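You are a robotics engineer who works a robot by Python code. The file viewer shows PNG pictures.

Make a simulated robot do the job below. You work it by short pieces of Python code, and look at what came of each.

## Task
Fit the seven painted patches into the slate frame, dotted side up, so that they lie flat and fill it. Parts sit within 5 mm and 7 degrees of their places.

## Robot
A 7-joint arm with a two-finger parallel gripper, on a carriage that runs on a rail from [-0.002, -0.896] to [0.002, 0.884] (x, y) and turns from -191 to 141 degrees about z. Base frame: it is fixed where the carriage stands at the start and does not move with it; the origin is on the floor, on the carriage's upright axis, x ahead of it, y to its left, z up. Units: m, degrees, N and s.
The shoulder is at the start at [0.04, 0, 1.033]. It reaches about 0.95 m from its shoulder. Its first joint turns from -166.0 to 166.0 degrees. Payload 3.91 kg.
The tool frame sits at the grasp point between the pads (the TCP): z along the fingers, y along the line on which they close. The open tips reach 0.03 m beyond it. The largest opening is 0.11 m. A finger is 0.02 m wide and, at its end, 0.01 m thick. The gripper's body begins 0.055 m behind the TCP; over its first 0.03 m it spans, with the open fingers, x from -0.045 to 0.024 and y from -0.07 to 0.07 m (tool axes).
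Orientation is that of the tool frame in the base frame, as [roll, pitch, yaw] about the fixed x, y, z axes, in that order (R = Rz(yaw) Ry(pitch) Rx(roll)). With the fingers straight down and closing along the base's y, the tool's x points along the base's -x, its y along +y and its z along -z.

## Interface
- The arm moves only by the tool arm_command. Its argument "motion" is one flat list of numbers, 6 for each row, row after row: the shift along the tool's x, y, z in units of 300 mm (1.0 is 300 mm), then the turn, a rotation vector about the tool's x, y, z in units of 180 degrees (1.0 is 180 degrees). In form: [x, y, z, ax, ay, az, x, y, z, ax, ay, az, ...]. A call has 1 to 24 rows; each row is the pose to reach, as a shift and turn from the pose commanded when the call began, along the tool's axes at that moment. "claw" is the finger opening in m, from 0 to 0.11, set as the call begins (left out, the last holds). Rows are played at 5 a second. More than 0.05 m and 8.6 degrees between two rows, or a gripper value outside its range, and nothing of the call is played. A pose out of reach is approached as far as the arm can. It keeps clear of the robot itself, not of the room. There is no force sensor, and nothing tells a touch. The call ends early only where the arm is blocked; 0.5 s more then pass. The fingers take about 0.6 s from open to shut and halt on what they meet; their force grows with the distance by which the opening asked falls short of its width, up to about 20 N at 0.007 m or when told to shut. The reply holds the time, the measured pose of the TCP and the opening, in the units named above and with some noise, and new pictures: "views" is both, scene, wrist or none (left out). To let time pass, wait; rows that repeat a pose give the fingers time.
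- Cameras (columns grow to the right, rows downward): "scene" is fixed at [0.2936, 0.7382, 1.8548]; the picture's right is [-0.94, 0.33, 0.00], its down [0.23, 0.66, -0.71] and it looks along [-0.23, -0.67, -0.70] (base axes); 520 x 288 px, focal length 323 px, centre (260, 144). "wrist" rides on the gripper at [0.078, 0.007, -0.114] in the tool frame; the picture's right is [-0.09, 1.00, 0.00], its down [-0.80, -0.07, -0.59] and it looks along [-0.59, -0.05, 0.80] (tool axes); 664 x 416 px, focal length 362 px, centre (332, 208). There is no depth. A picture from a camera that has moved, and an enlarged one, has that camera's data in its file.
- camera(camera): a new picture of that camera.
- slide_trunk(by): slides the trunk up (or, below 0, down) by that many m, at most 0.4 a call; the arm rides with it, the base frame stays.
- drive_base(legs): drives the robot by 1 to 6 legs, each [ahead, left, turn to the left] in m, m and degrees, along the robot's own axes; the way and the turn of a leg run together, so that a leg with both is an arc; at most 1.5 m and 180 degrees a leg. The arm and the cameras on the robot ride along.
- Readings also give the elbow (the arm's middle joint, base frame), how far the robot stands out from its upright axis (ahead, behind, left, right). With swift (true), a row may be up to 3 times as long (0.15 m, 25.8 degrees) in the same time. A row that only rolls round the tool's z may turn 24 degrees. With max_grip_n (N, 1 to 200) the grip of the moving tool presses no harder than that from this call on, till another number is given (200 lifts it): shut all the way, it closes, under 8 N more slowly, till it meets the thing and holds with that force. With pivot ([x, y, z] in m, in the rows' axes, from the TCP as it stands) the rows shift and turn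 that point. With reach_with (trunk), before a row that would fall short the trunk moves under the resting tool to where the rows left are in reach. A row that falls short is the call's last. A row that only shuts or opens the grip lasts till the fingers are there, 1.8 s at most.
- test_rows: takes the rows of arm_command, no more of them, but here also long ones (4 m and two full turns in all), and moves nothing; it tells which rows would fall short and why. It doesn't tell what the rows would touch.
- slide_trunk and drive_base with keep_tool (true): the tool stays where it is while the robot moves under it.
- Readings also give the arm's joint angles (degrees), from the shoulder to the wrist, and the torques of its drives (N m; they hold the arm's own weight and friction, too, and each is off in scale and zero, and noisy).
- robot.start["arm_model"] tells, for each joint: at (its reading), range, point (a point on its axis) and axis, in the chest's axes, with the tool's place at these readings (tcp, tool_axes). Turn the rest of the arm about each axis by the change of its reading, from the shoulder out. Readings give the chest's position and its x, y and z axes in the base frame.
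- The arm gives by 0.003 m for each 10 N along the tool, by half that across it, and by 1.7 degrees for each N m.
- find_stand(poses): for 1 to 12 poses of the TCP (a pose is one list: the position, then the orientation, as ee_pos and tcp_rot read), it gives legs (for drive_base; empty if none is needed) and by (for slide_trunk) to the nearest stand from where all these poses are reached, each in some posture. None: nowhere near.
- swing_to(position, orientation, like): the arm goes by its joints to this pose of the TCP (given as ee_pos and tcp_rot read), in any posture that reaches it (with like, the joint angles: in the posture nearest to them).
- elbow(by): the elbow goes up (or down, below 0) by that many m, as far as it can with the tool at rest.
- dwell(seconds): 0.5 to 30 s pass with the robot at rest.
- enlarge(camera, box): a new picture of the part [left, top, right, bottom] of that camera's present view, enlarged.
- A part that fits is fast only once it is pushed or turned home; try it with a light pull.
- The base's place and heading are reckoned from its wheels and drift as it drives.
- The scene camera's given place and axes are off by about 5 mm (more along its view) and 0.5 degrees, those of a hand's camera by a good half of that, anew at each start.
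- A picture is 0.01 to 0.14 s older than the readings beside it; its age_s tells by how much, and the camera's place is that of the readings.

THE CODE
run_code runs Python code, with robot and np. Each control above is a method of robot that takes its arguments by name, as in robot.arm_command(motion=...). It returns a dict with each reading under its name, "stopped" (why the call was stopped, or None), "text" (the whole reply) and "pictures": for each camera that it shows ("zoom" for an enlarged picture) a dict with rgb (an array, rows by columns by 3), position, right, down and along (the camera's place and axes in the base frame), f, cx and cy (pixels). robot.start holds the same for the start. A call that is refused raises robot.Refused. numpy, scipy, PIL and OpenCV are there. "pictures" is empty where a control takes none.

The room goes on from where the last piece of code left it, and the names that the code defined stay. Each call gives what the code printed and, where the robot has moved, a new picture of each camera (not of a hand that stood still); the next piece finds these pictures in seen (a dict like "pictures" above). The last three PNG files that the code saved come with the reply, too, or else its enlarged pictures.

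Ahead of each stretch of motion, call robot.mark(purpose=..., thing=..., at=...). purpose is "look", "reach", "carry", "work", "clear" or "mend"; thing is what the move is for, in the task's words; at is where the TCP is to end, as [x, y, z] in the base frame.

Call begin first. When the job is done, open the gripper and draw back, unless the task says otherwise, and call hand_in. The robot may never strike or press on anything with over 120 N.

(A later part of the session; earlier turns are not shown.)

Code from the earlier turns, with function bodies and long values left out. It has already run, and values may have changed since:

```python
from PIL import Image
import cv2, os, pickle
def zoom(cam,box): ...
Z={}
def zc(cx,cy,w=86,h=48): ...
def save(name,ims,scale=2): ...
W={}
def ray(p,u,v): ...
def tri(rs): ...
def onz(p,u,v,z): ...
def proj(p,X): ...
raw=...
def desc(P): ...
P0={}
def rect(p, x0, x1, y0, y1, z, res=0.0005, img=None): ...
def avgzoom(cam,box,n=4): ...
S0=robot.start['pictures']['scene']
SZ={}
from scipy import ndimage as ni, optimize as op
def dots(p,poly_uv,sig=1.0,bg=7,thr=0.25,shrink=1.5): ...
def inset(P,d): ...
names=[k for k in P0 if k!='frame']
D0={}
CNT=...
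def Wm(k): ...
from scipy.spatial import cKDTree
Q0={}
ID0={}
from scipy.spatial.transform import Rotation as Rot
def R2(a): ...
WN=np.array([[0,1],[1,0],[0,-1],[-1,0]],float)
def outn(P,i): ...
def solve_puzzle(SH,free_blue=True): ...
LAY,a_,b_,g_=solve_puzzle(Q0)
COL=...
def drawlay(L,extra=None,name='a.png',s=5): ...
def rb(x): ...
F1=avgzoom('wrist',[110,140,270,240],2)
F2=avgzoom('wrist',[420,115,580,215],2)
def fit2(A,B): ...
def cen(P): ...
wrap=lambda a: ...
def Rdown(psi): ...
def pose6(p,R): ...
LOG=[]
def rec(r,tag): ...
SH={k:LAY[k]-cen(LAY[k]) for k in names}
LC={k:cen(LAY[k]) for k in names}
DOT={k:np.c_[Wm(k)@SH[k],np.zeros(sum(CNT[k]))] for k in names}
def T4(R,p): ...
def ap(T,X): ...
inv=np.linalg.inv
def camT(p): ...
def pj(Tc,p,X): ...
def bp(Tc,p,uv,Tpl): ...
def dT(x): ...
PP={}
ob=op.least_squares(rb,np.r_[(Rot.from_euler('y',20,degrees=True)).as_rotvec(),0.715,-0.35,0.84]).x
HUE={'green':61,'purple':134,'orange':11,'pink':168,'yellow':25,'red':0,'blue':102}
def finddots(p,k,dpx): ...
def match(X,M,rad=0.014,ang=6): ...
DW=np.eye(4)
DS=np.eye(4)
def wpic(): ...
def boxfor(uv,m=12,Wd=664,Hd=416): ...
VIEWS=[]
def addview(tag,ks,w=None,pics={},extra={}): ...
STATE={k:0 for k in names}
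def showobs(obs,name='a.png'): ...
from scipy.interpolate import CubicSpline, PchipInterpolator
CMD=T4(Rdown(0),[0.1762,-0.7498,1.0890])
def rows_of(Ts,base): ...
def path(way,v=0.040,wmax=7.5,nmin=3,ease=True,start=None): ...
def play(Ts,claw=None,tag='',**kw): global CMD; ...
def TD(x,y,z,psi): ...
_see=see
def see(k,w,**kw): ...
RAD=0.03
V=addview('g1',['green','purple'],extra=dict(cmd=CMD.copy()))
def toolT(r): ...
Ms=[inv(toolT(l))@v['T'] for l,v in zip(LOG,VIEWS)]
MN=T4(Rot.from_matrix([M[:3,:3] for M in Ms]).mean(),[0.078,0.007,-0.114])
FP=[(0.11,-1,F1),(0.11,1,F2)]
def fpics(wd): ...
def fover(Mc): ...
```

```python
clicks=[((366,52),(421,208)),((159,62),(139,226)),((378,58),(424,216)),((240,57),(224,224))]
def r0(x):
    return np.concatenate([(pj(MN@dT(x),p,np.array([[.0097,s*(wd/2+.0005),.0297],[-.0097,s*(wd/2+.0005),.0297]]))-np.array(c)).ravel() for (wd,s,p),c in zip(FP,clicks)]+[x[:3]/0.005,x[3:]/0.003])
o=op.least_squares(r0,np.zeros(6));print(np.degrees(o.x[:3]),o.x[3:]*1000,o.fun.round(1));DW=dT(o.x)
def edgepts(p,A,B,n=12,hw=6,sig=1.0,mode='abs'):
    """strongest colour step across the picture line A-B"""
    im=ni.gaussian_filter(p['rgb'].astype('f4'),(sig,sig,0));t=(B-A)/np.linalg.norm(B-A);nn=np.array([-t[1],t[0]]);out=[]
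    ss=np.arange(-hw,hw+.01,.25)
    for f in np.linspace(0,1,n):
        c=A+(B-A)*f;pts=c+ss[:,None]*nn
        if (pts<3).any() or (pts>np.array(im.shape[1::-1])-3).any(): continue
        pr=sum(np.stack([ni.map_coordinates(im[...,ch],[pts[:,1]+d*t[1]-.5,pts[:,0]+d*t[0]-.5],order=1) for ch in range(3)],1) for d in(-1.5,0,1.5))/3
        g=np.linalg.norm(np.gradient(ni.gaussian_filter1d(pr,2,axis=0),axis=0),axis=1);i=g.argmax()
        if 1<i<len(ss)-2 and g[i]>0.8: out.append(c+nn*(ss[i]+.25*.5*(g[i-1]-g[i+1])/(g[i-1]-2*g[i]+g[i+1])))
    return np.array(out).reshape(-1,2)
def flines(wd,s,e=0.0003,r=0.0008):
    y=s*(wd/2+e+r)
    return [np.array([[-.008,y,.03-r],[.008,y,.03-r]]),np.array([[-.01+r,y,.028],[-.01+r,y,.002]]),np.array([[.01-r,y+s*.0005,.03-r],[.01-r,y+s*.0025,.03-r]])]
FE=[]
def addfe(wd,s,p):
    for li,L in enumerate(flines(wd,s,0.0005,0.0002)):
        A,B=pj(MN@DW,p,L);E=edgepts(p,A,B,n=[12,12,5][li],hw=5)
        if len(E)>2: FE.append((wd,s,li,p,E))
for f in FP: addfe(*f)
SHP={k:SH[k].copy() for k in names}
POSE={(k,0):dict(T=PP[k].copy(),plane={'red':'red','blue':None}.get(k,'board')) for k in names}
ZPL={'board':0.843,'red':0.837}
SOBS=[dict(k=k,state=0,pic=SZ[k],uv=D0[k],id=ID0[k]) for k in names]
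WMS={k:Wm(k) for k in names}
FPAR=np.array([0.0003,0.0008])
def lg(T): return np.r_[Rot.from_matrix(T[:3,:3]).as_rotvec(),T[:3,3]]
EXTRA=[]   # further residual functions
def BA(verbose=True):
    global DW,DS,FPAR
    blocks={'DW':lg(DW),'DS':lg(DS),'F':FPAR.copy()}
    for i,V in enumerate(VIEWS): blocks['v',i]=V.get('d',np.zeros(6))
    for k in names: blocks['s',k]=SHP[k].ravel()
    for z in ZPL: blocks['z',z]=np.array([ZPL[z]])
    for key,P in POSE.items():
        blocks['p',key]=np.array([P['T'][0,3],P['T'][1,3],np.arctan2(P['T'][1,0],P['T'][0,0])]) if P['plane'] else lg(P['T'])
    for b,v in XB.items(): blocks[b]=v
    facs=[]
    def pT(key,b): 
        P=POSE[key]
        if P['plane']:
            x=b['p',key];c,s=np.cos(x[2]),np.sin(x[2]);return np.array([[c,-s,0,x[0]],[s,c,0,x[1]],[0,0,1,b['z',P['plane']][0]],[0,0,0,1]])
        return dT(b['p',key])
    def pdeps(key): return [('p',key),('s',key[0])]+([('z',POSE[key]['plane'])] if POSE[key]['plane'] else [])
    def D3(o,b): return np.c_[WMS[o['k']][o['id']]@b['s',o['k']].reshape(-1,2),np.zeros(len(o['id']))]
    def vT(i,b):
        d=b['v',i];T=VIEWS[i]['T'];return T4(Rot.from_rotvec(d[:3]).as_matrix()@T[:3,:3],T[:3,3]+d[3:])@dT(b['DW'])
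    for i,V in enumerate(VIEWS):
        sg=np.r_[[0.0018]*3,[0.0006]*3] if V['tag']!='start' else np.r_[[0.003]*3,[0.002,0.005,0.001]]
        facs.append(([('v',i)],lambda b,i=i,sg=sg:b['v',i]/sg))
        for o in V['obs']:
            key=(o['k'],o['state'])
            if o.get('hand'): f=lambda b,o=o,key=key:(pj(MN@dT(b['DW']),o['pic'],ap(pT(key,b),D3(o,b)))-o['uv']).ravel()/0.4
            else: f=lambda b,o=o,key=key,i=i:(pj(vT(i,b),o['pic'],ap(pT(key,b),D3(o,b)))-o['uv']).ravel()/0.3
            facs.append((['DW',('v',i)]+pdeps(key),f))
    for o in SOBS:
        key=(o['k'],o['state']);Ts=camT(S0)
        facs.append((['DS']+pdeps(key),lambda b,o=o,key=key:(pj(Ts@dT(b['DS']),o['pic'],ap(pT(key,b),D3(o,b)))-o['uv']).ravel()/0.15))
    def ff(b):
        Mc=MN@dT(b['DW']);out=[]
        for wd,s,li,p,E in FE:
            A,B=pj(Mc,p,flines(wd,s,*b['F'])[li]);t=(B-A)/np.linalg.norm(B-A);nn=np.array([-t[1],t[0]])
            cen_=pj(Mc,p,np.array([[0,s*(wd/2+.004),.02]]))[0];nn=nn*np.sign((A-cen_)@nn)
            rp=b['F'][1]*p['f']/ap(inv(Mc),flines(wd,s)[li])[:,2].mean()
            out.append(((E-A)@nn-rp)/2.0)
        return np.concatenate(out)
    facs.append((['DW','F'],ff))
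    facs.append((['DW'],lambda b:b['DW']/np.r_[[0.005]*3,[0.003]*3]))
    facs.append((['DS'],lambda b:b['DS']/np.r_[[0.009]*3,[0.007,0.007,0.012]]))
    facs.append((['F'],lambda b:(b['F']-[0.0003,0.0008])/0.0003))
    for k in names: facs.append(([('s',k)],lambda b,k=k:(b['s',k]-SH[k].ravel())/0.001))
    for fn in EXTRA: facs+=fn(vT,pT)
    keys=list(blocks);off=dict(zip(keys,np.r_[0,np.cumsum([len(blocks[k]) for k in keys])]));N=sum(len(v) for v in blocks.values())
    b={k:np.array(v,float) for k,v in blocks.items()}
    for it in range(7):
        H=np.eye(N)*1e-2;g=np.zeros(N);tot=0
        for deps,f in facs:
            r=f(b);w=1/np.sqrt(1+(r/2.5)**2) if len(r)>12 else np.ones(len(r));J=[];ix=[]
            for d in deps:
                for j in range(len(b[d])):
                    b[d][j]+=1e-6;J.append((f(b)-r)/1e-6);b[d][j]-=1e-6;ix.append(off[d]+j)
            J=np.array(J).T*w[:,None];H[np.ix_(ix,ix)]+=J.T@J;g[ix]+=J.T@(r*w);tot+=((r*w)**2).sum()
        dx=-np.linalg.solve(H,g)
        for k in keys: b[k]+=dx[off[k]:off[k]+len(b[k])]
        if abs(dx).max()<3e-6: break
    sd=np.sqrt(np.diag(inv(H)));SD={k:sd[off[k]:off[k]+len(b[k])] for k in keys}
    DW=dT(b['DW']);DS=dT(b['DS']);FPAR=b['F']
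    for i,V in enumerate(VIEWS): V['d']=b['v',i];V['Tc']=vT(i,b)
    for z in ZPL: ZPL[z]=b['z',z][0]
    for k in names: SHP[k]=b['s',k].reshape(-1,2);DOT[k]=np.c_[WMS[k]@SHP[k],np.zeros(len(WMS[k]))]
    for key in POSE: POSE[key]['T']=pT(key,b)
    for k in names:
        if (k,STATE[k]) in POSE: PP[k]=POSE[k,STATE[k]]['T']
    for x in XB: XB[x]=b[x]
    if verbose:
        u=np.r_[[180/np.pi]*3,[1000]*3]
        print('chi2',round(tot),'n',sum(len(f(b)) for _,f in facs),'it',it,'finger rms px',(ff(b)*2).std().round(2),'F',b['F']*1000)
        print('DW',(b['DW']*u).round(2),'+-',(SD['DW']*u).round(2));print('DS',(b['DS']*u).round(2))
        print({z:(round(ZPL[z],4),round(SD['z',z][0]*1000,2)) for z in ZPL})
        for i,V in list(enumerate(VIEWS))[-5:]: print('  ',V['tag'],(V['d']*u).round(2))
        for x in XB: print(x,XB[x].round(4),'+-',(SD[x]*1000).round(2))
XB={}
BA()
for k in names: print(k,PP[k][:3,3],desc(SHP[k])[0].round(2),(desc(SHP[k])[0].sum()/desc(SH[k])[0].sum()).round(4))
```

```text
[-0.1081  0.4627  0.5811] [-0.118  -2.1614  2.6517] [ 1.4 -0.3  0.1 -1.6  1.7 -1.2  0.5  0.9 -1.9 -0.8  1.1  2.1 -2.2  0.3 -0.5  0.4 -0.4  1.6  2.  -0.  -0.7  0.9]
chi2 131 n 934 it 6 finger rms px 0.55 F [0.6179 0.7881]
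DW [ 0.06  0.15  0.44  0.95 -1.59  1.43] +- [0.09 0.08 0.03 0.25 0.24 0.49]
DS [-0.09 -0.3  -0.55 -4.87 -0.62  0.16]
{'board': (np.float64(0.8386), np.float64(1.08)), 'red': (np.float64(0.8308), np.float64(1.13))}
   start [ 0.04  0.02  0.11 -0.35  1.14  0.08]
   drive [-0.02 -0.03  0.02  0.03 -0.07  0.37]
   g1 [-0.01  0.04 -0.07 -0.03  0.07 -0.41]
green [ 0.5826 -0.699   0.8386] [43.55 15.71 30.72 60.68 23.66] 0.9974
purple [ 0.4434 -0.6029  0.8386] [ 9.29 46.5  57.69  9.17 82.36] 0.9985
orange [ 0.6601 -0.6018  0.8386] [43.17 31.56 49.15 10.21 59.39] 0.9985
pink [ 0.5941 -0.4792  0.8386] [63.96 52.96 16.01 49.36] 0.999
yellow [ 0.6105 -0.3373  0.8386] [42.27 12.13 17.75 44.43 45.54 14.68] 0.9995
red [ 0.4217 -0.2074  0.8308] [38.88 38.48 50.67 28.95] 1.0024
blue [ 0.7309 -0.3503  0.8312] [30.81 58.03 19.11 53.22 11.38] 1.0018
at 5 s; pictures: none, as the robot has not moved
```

```python
INS=0.0035;TH=0.010
def outline(k): return inset(SHP[k],-INS)
def graspT(k,e,flip=False,shift=0.,depth=0.005,line=None):
    """tool pose in the piece frame (origin on the top face); tool y along the outward normal of edge e"""
    P=outline(k);n=outn(P,e);t=np.array([-n[1],n[0]]);d=P@n;v=P[d.argmin()]
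    c=n*(d.max()+d.min())/2+t*((v@t if line is None else line)+shift)
    y=np.r_[n,0]*(-1 if flip else 1);z=np.array([0,0,-1.])
    return T4(np.c_[np.cross(y,z),y,z],[*c,0.03-depth]),np.ptp(d)
def psi_of(T): return np.degrees(np.arctan2(T[1,1],T[0,1]))-90
def up(T,h): T=T.copy();T[2,3]+=h;return T
GR={}
GR['green']=graspT('green',2,shift=0.0)
def padpolys(k,g,op_=0.003):
    G,w=g;out=[]
    for s in(-1,1):
        X=np.array([[-.01,s*w/2,0],[.01,s*w/2,0],[.01,s*(w/2+.01+op_),0],[-.01,s*(w/2+.01+op_),0]]);out.append((ap(G,X)[:,:2]+LC[k],tuple(int(c*.5) for c in COL[k])))
    return out
GR['orange']=graspT('orange',0,flip=True);GR['purple']=graspT('purple',4,flip=True);GR['pink']=graspT('pink',0);GR['blue']=graspT('blue',2);GR['red']=graspT('red',2);GR['yellow']=graspT('yellow',3)
drawlay(LAY,sum([padpolys(k,GR[k]) for k in names],[]))
Tg=PP['green']@GR['green'][0];print(Tg[:3,3],psi_of(Tg),GR['green'][1])
r=play(path([up(Tg,0.05)]),tag='g2')
RAD=0.008
V=addview('g2',['green','purple','orange'],extra=dict(cmd=CMD.copy()));BA()
showobs(V['obs'],'b.png')
```

```text
[ 0.5942 -0.6941  0.8636] 38.424256690178765 0.06709143286719994
g2 t 6.3 rows 7 ee [0.5944, -0.6941, 0.9139] err mm [ 0.2 -0.   0.3] deg [ 0.03  0.28 -0.32] w 0.09 
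  q [25.4, 51.0, -12.4, 66.1, 10.5, 64.2, -76.1] elbow [0.3207, -0.4933, 1.2447] chest z 1.0327
g2 green 34 of 34 err mm 0.021
g2 purple 6 of 6 err mm 0.015
g2 orange 16 of 16 err mm 0.022
chi2 150 n 1052 it 3 finger rms px 0.55 F [0.626  0.7753]
DW [ 0.1   0.15  0.43  0.95 -1.48  1.43] +- [0.07 0.07 0.03 0.21 0.19 0.49]
DS [-0.06 -0.26 -0.52 -6.68 -0.06  3.11]
{'board': (np.float64(0.8389), np.float64(0.76)), 'red': (np.float64(0.831), np.float64(0.83))}
   start [ 0.03  0.01  0.06 -0.21  0.9  -0.12]
   drive [-0.01 -0.02 -0.01 -0.03 -0.05  0.34]
   g1 [-0.01  0.07 -0.11 -0.36  0.08 -0.49]
   g2 [-0.03 -0.05  0.11  0.37 -0.02  0.21]
at 6 s; pictures: scene, wrist, a.png, b.png
```

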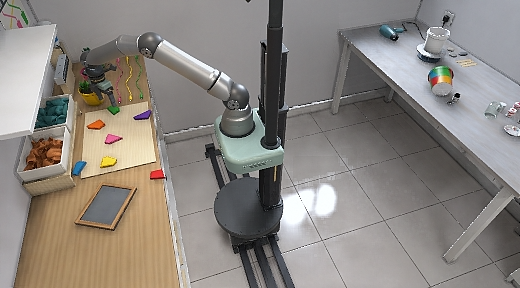

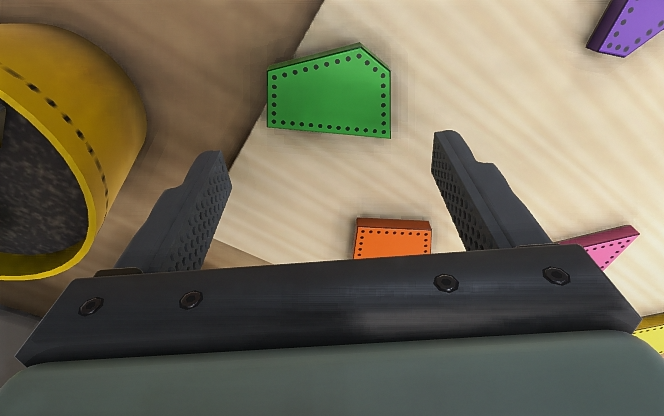

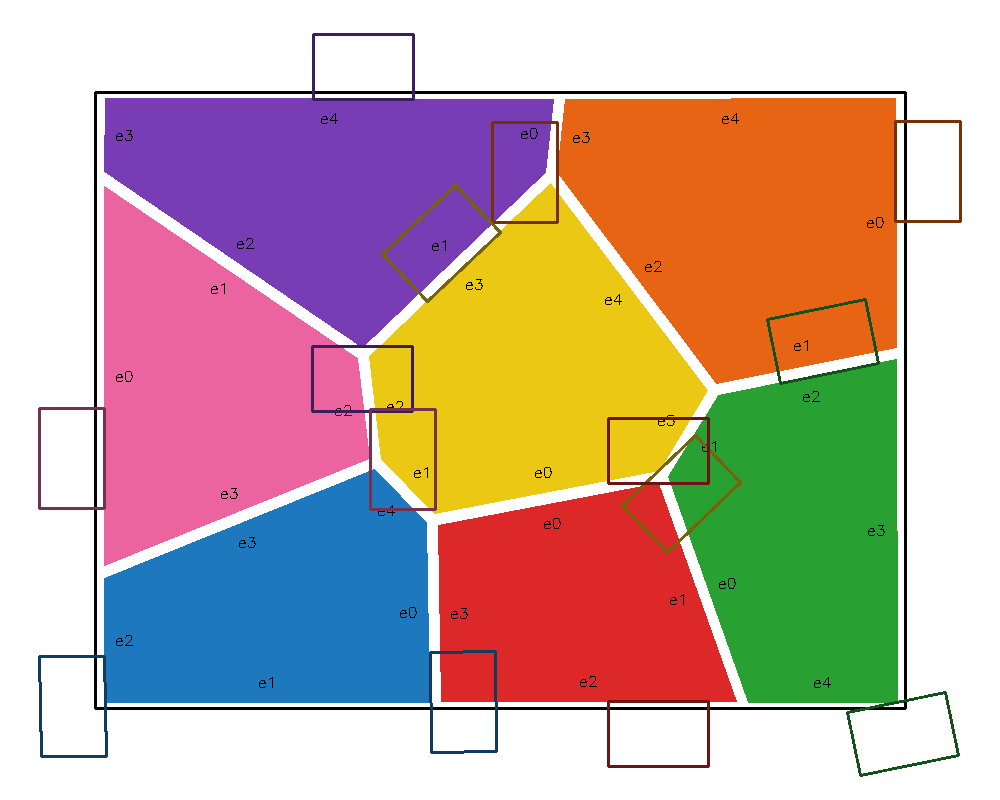

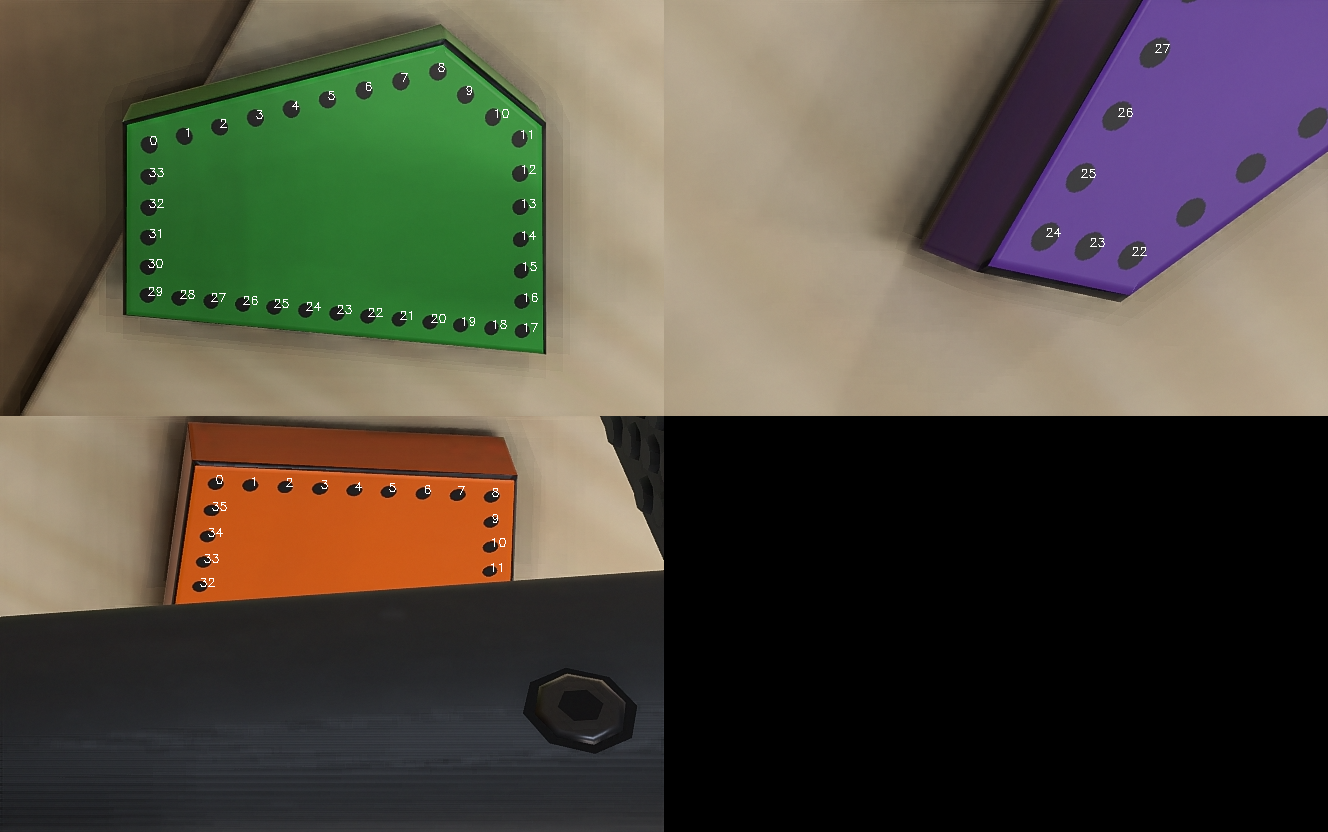

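```python
V=VIEWS[-1];og=V['obs'][0];oo=V['obs'][2]
C=bp(V['Tc'],og['pic'],np.array([(123,122),(444,38),(546,122),(546,354),(123,315)],float)+.5,PP['green'])[:,:2]
print('inset',[[round((C[j]-SHP['green'][i])@outn(SHP['green'],i)*1000,2) for j in(i,(i+1)%5)] for i in range(5)])
for top,bot in (((192,45),(189,5)),((517,60),(504,21))):
    a=bp(V['Tc'],oo['pic'],np.array([top],float),PP['orange'])[0]
    print(op.least_squares(lambda t:pj(V['Tc'],oo['pic'],ap(PP['orange'],a-[0,0,t[0]]))[0]-bot,[0.01]).x)
p=SZ['frame'];Ts=camT(S0)@DS
im=cv2.resize(p['rgb'][10:80,200:440],None,fx=5.5,fy=5.5,interpolation=cv2.INTER_CUBIC)
im2=cv2.resize(p['rgb'][215:285,70:310],None,fx=5.5,fy=5.5,interpolation=cv2.INTER_CUBIC)
Image.fromarray(np.vstack([im,im2])).save('a.png')
```

```text
inset [[np.float64(3.96), np.float64(4.18)], [np.float64(4.01), np.float64(4.16)], [np.float64(3.97), np.float64(3.93)], [np.float64(3.69), np.float64(3.79)], [np.float64(3.78), np.float64(3.78)]]
[0.0099]
[0.0095]
at 6 s; pictures: a.png
```

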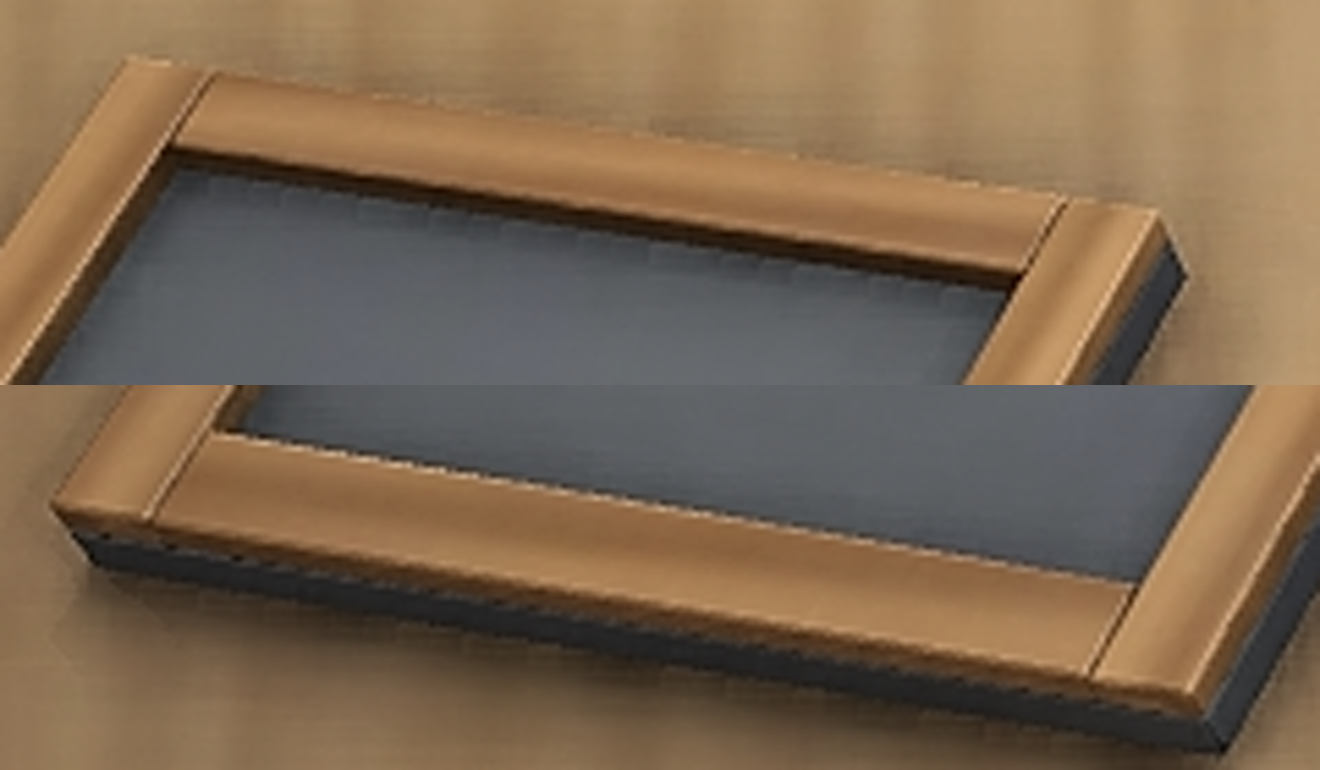

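```python
INS=0.0039
def truetool(V): return V['Tc']@inv(MN@DW)
def cmderr(V):
    Tt=truetool(V);C=V['cmd'];return Tt[:3,3]-C[:3,3],(Rot.from_matrix(Tt[:3,:3]@C[:3,:3].T)).as_rotvec()
def corr(T,V,tilt=0.):
    dp,dr=cmderr(V);dr=dr*[tilt,tilt,1];return T4(Rot.from_rotvec(-dr).as_matrix()@T[:3,:3],T[:3,3]-dp)
for V in VIEWS[2:]: dp,dr=cmderr(V);print(V['tag'],dp*1000,np.degrees(dr))
GR['green']=graspT('green',2,shift=0.0)
Tg=corr(PP['green']@GR['green'][0],VIEWS[-1]);print(Tg[:3,3],GR['green'][1])
r=play(path([Tg],v=0.02),claw=0.079,tag='g3')
V=addview('g3',['green'],extra=dict(cmd=CMD.copy()));fpics(0.079)
for f in FP[-2:]: addfe(*f)
BA()
def inhand(V,k): return inv(MN@DW)@inv(V['Tc'])@PP[k] if False else inv(truetool(V))@PP[k]
E=inv(GR['green'][0])@inv(PP['green'])@truetool(V);print('tool vs planned grasp',E[:3,3]*1000,np.degrees(lg(E)[:3]))
```

```text
g1 [ 0.0121  1.1043 -0.0456] [ 0.0492  0.0581 -0.0726]
g2 [-0.7448 -0.2111 -0.6362] [ 0.1189  0.3012 -0.3586]
[ 0.5942 -0.694   0.8645] 0.06784285408703936
g3 t 7.8 rows 5 ee [0.5948, -0.6948, 0.8663] err mm [ 0.6 -0.8  1.8] deg [ 0.09  0.2  -0.15] w 0.0786 
  q [25.2, 54.4, -12.6, 67.6, 11.9, 59.4, -77.5] elbow [0.3347, -0.4917, 1.225] chest z 1.0325
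g3 green 34 of 34 err mm 0.02
chi2 174 n 1184 it 3 finger rms px 0.81 F [0.5845 0.7665]
DW [ 0.09  0.14  0.43  0.97 -1.51  1.56] +- [0.06 0.06 0.03 0.18 0.18 0.37]
DS [-0.06 -0.24 -0.5  -6.75  0.97  0.65]
{'board': (np.float64(0.8383), np.float64(0.59)), 'red': (np.float64(0.8304), np.float64(0.69))}
   start [ 0.04  0.01  0.04 -0.21  1.5  -0.09]
   drive [ 0.   -0.02 -0.02 -0.09  0.    0.33]
   g1 [-0.    0.07 -0.13 -0.12  0.1  -0.55]
   g2 [-0.03 -0.04  0.08  0.89 -0.05  0.03]
   g3 [-0.02 -0.01  0.08 -0.71 -0.06  0.24]
tool vs planned grasp [ 0.3871 -0.3252 -1.4404] [-0.2546  0.0767 -0.1509]
at 8 s; pictures: scene, wrist, 092_zoom.png, 093_zoom.png, 094_zoom.png
```

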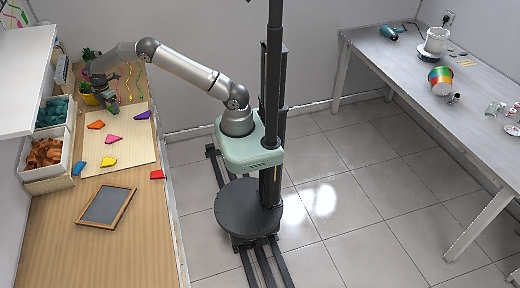

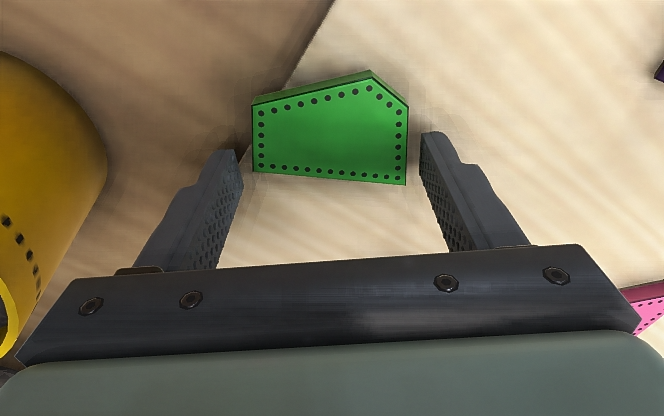

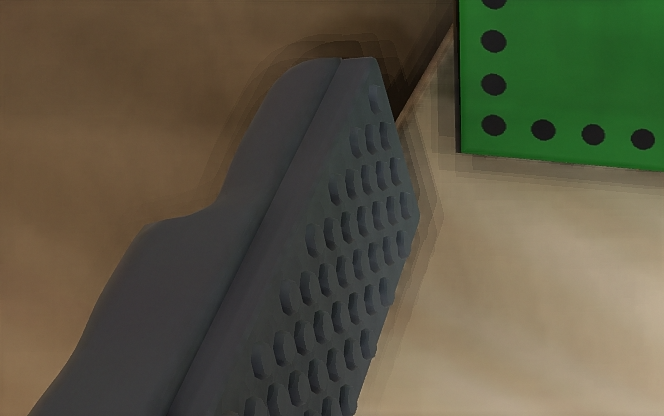

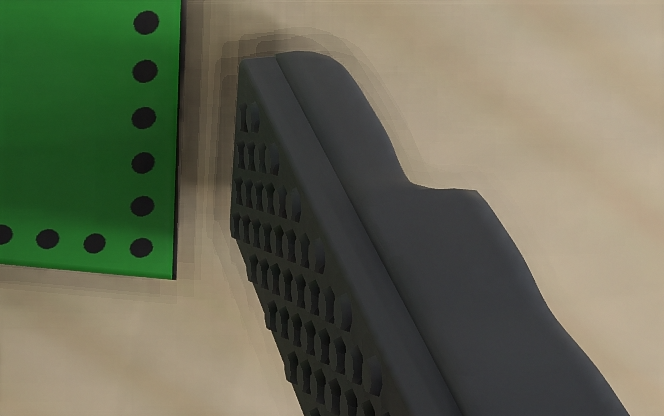

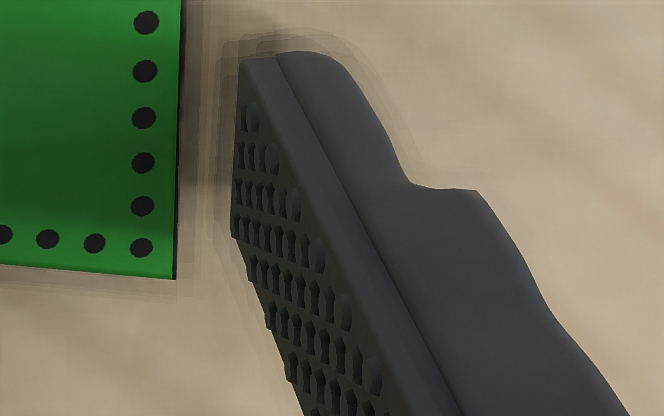

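```python
r=play([up(CMD,-0.0016)],tag='g4')
r=play([CMD.copy()],claw=0.0,max_grip_n=9,tag='g5')
def pnp(o,Tc,T0):
    X=DOT[o['k']][o['id']]
    s=op.least_squares(lambda x:(pj(Tc,o['pic'],ap(T0@dT(x),X))-o['uv']).ravel(),np.zeros(6),x_scale=[1,1,1,.1,.1,.1],loss='soft_l1',f_scale=0.5)
    return T0@dT(s.x),s.fun.std()
def held(k,H0=None,w=None):
    w=w or wpic();H0=inv(GR[k][0]) if H0 is None else H0
    o=_see(k,w,Tp=H0,Tc=MN@DW,rad=0.008,ang=9);H,e=pnp(o,MN@DW,H0)
    D=H@GR[k][0];print('held',k,len(o['uv']),'rms',round(e,2),'shift',(D[:3,3]*1000).round(2),'rot',np.degrees(lg(D)[:3]).round(2))
    Y=ap(H,np.c_[outline(k),np.zeros(len(SHP[k]))]);print('   outline in tool mm',(Y*1000).round(1).tolist())
    return H,o
H,o=held('green')
```

```text
g4 t 8.3 rows 1 ee [0.594, -0.6938, 0.8643] err mm [-0.2  0.2  1.4] deg [ 0.09  0.2  -0.15] w 0.0786 
  q [25.2, 54.5, -12.6, 67.7, 11.9, 59.2, -77.5] elbow [0.3331, -0.4906, 1.2233] chest z 1.0325
g5 t 9.5 rows 1 ee [0.5941, -0.6943, 0.8645] err mm [-0.1 -0.3  1.6] deg [ 0.09  0.2  -0.15] w 0.0672 
  q [25.2, 54.5, -12.6, 67.6, 11.9, 59.3, -77.5] elbow [0.3373, -0.4954, 1.2243] chest z 1.0325
held green 31 rms 0.09 shift [-0.57  0.03 -0.21] rot [ 0.26 -0.04  0.19]
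   outline in tool mm [[29.1, -27.8, 24.7], [35.6, 19.8, 24.9], [22.6, 34.0, 25.0], [-14.6, 33.8, 24.9], [-0.5, -34.1, 24.6]]
at 10 s; pictures: scene, wrist, 099_zoom.png
```

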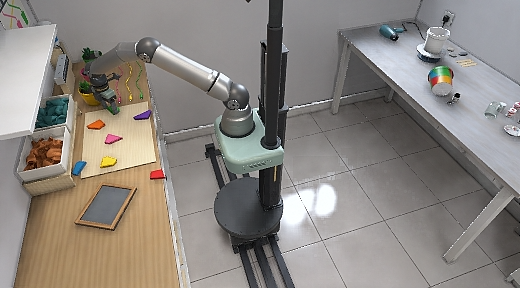

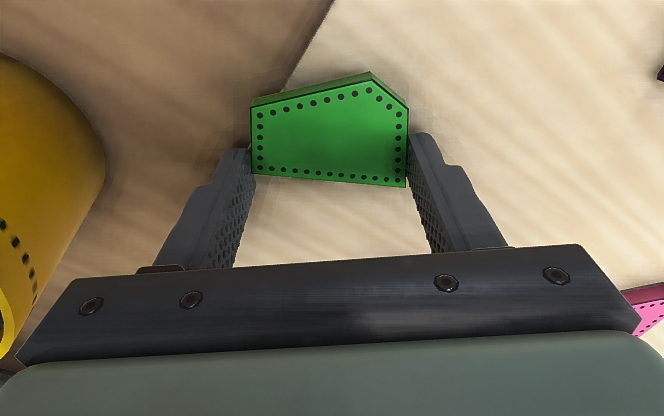

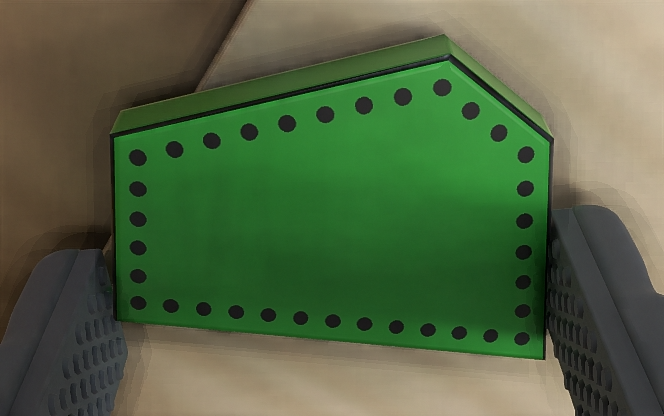

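```python
LAY,a_,b_,g_=solve_puzzle(SHP,False)
LT={}
for k in names:
    a,t=fit2(SHP[k],LAY[k]);LT[k]=T4(Rot.from_euler('z',a),[*t,0])
Ts=camT(S0)@DS
Fc=bp(Ts,Z['f1'],np.array(raw['frame'][1])/2+.25,T4(np.eye(3),[0,0,0.8322]))[:,:2]
fc=Fc.mean(0);e=(Fc[0]-Fc[3])+(Fc[1]-Fc[2]);fa=np.arctan2(e[1],e[0]);print('frame',fc,np.degrees(fa),desc(Fc))
FR=np.array([fc[0],fc[1],fa,0.0808,0.0616,0.8284,0.004])
def FT(f=None):
    f=FR if f is None else f;return T4(Rot.from_euler('z',f[2]),[f[0],f[1],f[5]])
def target(k): return up(FT()@LT[k],TH)
Tp=target('green')@inv(H);print(Tp[:3,3],psi_of(Tp))
Tp=TD(*Tp[:3,3],psi_of(Tp))
robot.mark(purpose='carry',thing='green patch',at=Tp[:3,3].tolist())
p0=CMD[:3,3];s0=psi_of(CMD)
way=[TD(p0[0]-0.002,p0[1]+0.004,p0[2]+0.035,s0),TD(0.578,-0.60,0.935,s0-28),TD(0.566,-0.28,0.94,-80),up(Tp,0.045)]
Ts_=path(way,v=0.045,wmax=8.2);print(len(Ts_));print(robot.test_rows(motion=rows_of(Ts_[:24],CMD))['text'])
```

```text
rms 0.065 max 0.17 dots box 151.0374118261098 112.96892748048015 dot gap 9.16249034777072
frame [ 0.6173 -0.1163] -119.22079580548237 (array([123.8531, 162.1805, 122.1387, 161.2366]), array([90.5466, 88.8497, 90.7194, 89.8843]), np.float64(-19887.84991168868))
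[ 0.5583 -0.1659  0.8632] -107.38810189766826
21
every row is in reach
at 10 s; pictures: scene, wrist
```

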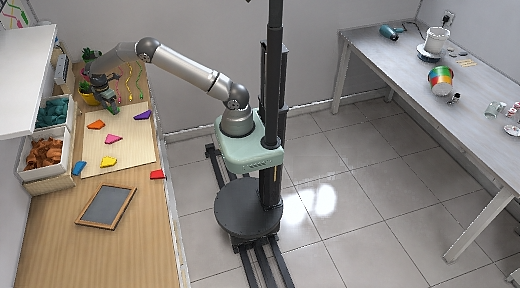

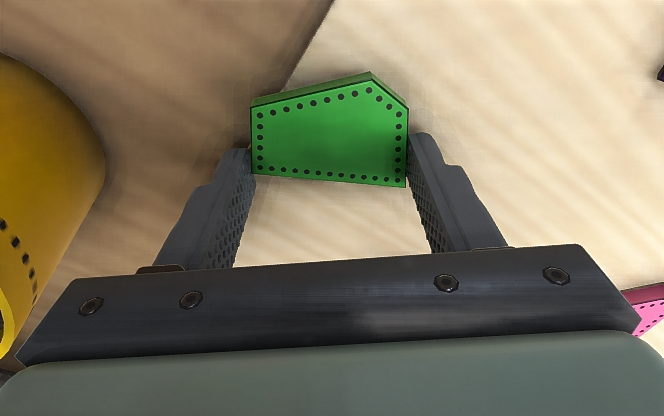

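```python
way=[TD(p0[0]-0.002,p0[1]+0.004,p0[2]+0.035,s0),TD(0.578,-0.60,0.935,s0-28),TD(0.563,-0.28,0.945,-80),up(Tp,0.065)]
STATE['green']=-1
r=play(path(way,v=0.045,wmax=8.2),tag='g6')
H,o=held('green',H)
V=addview('g6',['yellow','pink','blue','red'],extra=dict(cmd=CMD.copy()))
def fover_(V,p,Tc=None,sc=1):
    Tc=V.get('Tc',V['T']@DW) if Tc is None else Tc
    im=cv2.resize(p['rgb'],None,fx=sc,fy=sc,interpolation=cv2.INTER_CUBIC);a,b,h=FR[3],FR[4],FR[6]
    for z,c in((0,(0,255,255)),(h,(255,0,0))):
        X=ap(FT(),np.array([[a,b,z],[a,-b,z],[-a,-b,z],[-a,b,z],[a,b,z]]))
        X=np.vstack([np.linspace(X[i],X[i+1],25) for i in range(4)]);X=X[ap(inv(Tc),X)[:,2]>0.02]
        for q in pj(Tc,p,X)*sc:
            if abs(q).max()<5000: cv2.circle(im,tuple(np.round((q-.5)*16).astype(int)),16,c,-1,cv2.LINE_AA,4)
    return im
Image.fromarray(fover_(V,V['w'],sc=2)).save('a.png')
```

```text
g6 t 14.4 rows 21 ee [0.5601, -0.1674, 0.9306] err mm [ 1.8 -1.5  2.4] deg [ 0.    0.   -0.31] w 0.0672 
  q [-50.5, 42.2, -45.7, 94.1, 34.3, 58.6, 101.3] elbow [0.2379, -0.1521, 1.2977] chest z 1.0332
held green 33 rms 0.09 shift [-0.58  0.05 -0.19] rot [ 0.27 -0.05  0.19]
   outline in tool mm [[29.1, -27.8, 24.7], [35.6, 19.8, 24.9], [22.6, 34.0, 25.0], [-14.6, 33.8, 25.0], [-0.5, -34.0, 24.6]]
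g6 blue 32 of 32 err mm 0.04
g6 red 11 of 11 err mm 0.019
at 14 s; pictures: scene, wrist, a.png
```

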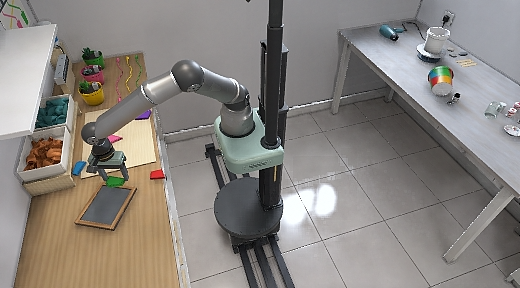

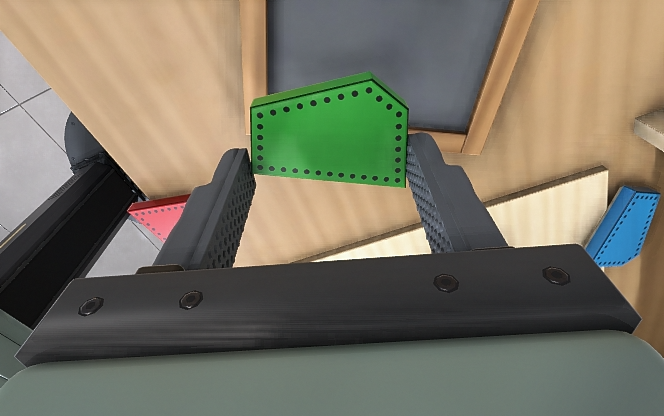

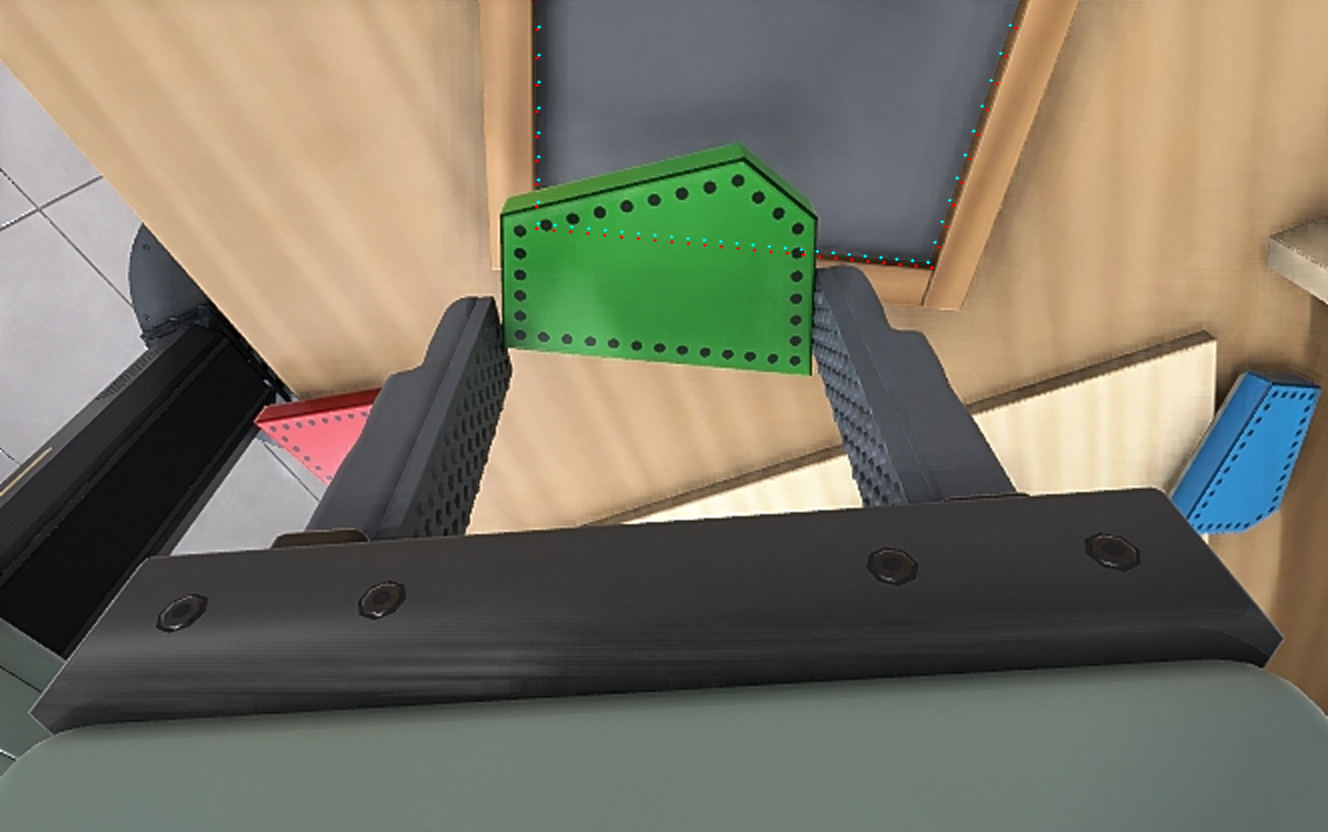

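```python
zs=[zoom('wrist',b) for b in ([215,0,345,82],[395,90,505,160],[440,0,570,82])]
zs.append(zoom('wrist',[580,90,664,180]))
Image.fromarray(np.vstack([np.hstack([z['rgb'] for z in zs[:2]]),np.hstack([z['rgb'] for z in zs[2:]])])).save('a.png')
ZRIS=zs[3]
```

```text
at 14 s; pictures: a.png
```

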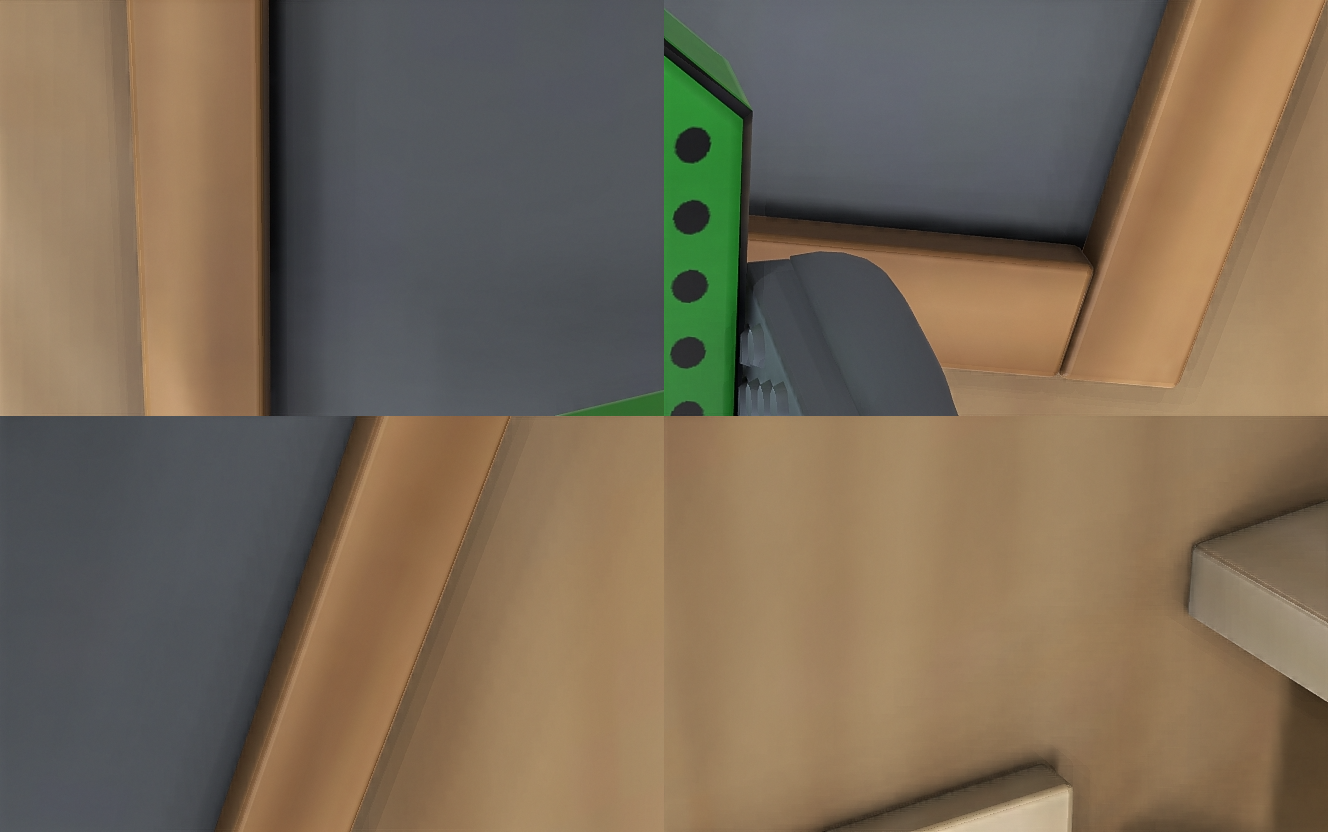

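```python
def wall(f,i,z):
    a,b=f[3],f[4];C=np.array([[-a,b],[a,b],[a,-b],[-a,-b],[-a,b]])
    return ap(FT(f),np.c_[C[i:i+2],[z,z]])
def hullmask(p,Tc,solids,grow=3):
    m=np.zeros(p['rgb'].shape[:2],'u1')
    for X in solids:
        if ap(inv(Tc),X)[:,2].min()<0.01: continue
        cv2.fillConvexPoly(m,cv2.convexHull(np.clip(pj(Tc,p,X),-9000,9000).astype('i4')),1)
    return ni.binary_dilation(m,iterations=grow) if m.any() else m>0
def prism(k,T): P=outline(k);return ap(T,np.r_[np.c_[P,np.zeros(len(P))],np.c_[P,np.full(len(P),-TH)]])
def handsolids(Tt,wd):
    out=[ap(Tt,np.array([[x,s*(wd/2+y),z] for x in(-.011,.011) for y,z in((-.001,.031),(.011,.031),(.017,0),(.02,-.055),(-.001,-.055))])) for s in(-1,1)]
    out.append(ap(Tt,np.array([[x,y,z] for x in(-.025,.025) for y in(-.07,.07) for z in(-.054,-.09)])));return out
def frameedges(p,Tc,solids=(),tol=0.003,step=0.003):
    im=ni.gaussian_filter(p['rgb'].astype('f4'),(.7,.7,0));rb_=im[...,0]-im[...,2];out=[];m=hullmask(p,Tc,solids)
    cl=ap(inv(FT()),Tc[:3,3])[0];Hh,Ww=rb_.shape
    for i in range(4):
        hid=cl[:2]@WN[i]>(FR[4] if i%2==0 else FR[3]);L=wall(FR,i,FR[6]-0.0003 if hid else 0);n=int(np.linalg.norm(L[1]-L[0])/step);E=[]
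        nw=FT()[:3,:2]@WN[i];tw=(L[1]-L[0])/np.linalg.norm(L[1]-L[0])
        for f in np.linspace(0.04,0.96,n):
            X=L[0]+(L[1]-L[0])*f
            if ap(inv(Tc),X)[0,2]<0.03: continue
            c,c1,c2=pj(Tc,p,np.array([X,X+nw*tol,X+tw*1e-3]));t=(c2-c)/np.linalg.norm(c2-c);nn=np.array([-t[1],t[0]]);hw=(c1-c)@nn;nn*=np.sign(hw);hw=max(abs(hw),3)+3
            ss=np.arange(-hw,hw,.25);pts=c+ss[:,None]*nn
            if (pts<3).any() or (pts>[Ww-3,Hh-3]).any(): continue
            pr=sum(ni.map_coordinates(rb_,[pts[:,1]+d*t[1]-.5,pts[:,0]+d*t[0]-.5],order=1) for d in(-1.5,0,1.5))/3
            cr=np.nonzero((pr[1:]>10)&(pr[:-1]<=10))[0]
            if len(cr)==0: continue
            j=cr[-1]
            if j<12 or j>len(ss)-12: continue
            lo,hi=pr[j-12:j-7].mean(),pr[j+6:j+11].mean()
            if lo>5 or lo<-25 or hi<14: continue
            seg=pr[j-8:j+9];q=np.nonzero((seg[1:]>(lo+hi)/2)&(seg[:-1]<=(lo+hi)/2))[0]
            if len(q)==0: continue
            q=q[0];s=ss[j-8+q]+.25*((lo+hi)/2-seg[q])/(seg[q+1]-seg[q]);e=c+nn*s
            if any(m[int(z[1]),int(z[0])] for z in(e-2*nn,e+2*nn)): continue
            E.append(e)
        if len(E)>=2: out.append(dict(i=i,hid=hid,pic=p,E=np.array(E)))
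    return out
def fres(o,Tc,f):
    L=ap(inv(Tc),wall(f,o['i'],f[6]-0.0003 if o['hid'] else 0));n=np.cross(L[0],L[1]);p=o['pic']
    d=np.c_[(o['E'][:,0]-p['cx'])/p['f'],(o['E'][:,1]-p['cy'])/p['f'],np.ones(len(o['E']))]
    return d@n/np.linalg.norm(n[:2])*p['f']
V=VIEWS[-1];Tc=V['T']@DW
sol=handsolids(Tc@inv(MN@DW),0.0672)+[prism('green',Tc@inv(MN@DW)@H)]
V['fe']=sum([frameedges(z,Tc,sol) for z in zs[:3]],[])
SFE=frameedges(SZ['frame'],camT(S0)@DS)
print([(o['i'],o['hid'],len(o['E'])) for o in V['fe']+SFE])
a=bp(Tc,zs[1],np.array([[1083-664,247.]]),FT())[0]
print('rim h',op.least_squares(lambda t:pj(Tc,zs[1],ap(FT(),a+[0,0,t[0]]))[0]-[1094-664,267],[0.004]).x)
XB['FR']=FR.copy()
def framefacs(vT,pT):
    fs=[]
    for i,V in enumerate(VIEWS):
        for o in V.get('fe',[]): fs.append((['DW',('v',i),'FR'],lambda b,o=o,i=i:fres(o,vT(i,b),b['FR'])/1.5))
    for o in SFE: fs.append((['DS','FR'],lambda b,o=o:fres(o,camT(S0)@dT(b['DS']),b['FR'])/0.8))
    fs.append((['FR',('z','red')],lambda b:np.array([(b['FR'][6]-0.004)/0.0003,(b['FR'][5]-(b['z','red'][0]-0.002))/0.001])))
    return fs
EXTRA[:]=[framefacs]
BA();FR=XB['FR'].copy();print(np.degrees(FR[2]))
for o in V['fe']: print(o['i'],fres(o,V['Tc'],FR).round(1))
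for o in SFE: print(o['i'],fres(o,camT(S0)@DS,FR).round(1))
print(cmderr(V))
```

```text
[(2, np.False_, 14), (0, np.False_, 7), (1, np.False_, 9), (0, np.False_, 13), (0, np.False_, 53), (1, np.False_, 40), (2, np.True_, 53), (3, np.True_, 40)]
rim h [0.0046]
chi2 201 n 1507 it 5 finger rms px 0.81 F [0.616  0.7698]
DW [ 0.04  0.16  0.43  0.91 -1.62  1.43] +- [0.06 0.06 0.03 0.17 0.16 0.36]
DS [-0.06 -0.22 -0.5  -7.86  0.15  2.35]
{'board': (np.float64(0.8388), np.float64(0.46)), 'red': (np.float64(0.831), np.float64(0.53))}
   drive [-0.01  0.   -0.04  0.1  -0.02  0.21]
   g1 [-0.02  0.1  -0.15 -0.13  0.01 -0.55]
   g2 [-0.05 -0.02  0.07  0.65 -0.09  0.21]
   g3 [-0.03  0.01  0.07 -0.96 -0.1   0.47]
   g6 [-0.09  0.02  0.16  0.27  0.21 -0.32]
FR [ 0.6167 -0.1157 -2.0714  0.0804  0.0614  0.8311  0.0045] +- [0.51 0.56 1.22 0.13 0.12 0.6  0.25]
-118.68298657318687
2 [-0.1 -0.1 -0.3 -0.1 -0.3 -0.2 -0.3 -0.1  0.  -0.2 -0.2 -0.  -0.3  0.1]
0 [-0.1 -0.2 -0.3 -0.1 -0.1 -0.4 -0.4]
1 [-0.3 -0.3 -0.1  0.   0.   0.   0.2  0.2 -0. ]
0 [-0.1 -0.2 -0.3 -0.2 -0.3 -0.1 -0.2 -0.2 -0.2 -0.2 -0.2 -0.2 -0.2]
0 [0.3 0.2 0.2 0.2 0.2 0.1 0.1 0.2 0.2 0.2 0.2 0.1 0.1 0.2 0.1 0.2 0.1 0.2 0.1 0.1 0.1 0.1 0.1 0.1 0.1 0.2 0.2 0.2 0.2 0.2 0.1 0.1 0.1 0.1 0.2 0.1 0.2
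 0.2 0.2 0.1 0.1 0.2 0.2 0.2 0.2 0.2 0.2 0.1 0.1 0.2 0.2 0.2 0.2]
1 [ 0.1  0.   0.  -0.   0.   0.1  0.   0.  -0.  -0.  -0.  -0.   0.   0.1  0.1  0.1  0.1  0.2 -0.   0.  -0.   0.   0.   0.1  0.1 -0.1 -0.1  0.   0.2
  0.  -0.1 -0.1 -0.1 -0.1 -0.1 -0.   0.   0.   0.1  0. ]
2 [ 0.1  0.2  0.1  0.1  0.1  0.1  0.1  0.   0.1  0.   0.1 -0.   0.1  0.   0.   0.1  0.1  0.1  0.1  0.1 -0.   0.   0.   0.1  0.1  0.1  0.1  0.   0.1
  0.1  0.1  0.1  0.1  0.   0.1  0.1  0.1  0.1  0.2  0.2  0.1  0.1  0.1  0.1  0.2  0.   0.1  0.1  0.1  0.1  0.2  0.1  0. ]
3 [-0.1 -0.1 -0.2 -0.2 -0.1 -0.1 -0.1 -0.1 -0.1 -0.  -0.   0.   0.  -0.1 -0.1 -0.  -0.   0.   0.1  0.1  0.1  0.1 -0.   0.   0.   0.   0.1  0.1  0.1
  0.   0.   0.   0.   0.1  0.1  0.1  0.1  0.   0.   0. ]
(array([ 0.0018, -0.0002,  0.0018]), array([-0.0011, -0.0015, -0.0058]))
at 14 s; pictures: none, as the robot has not moved
```

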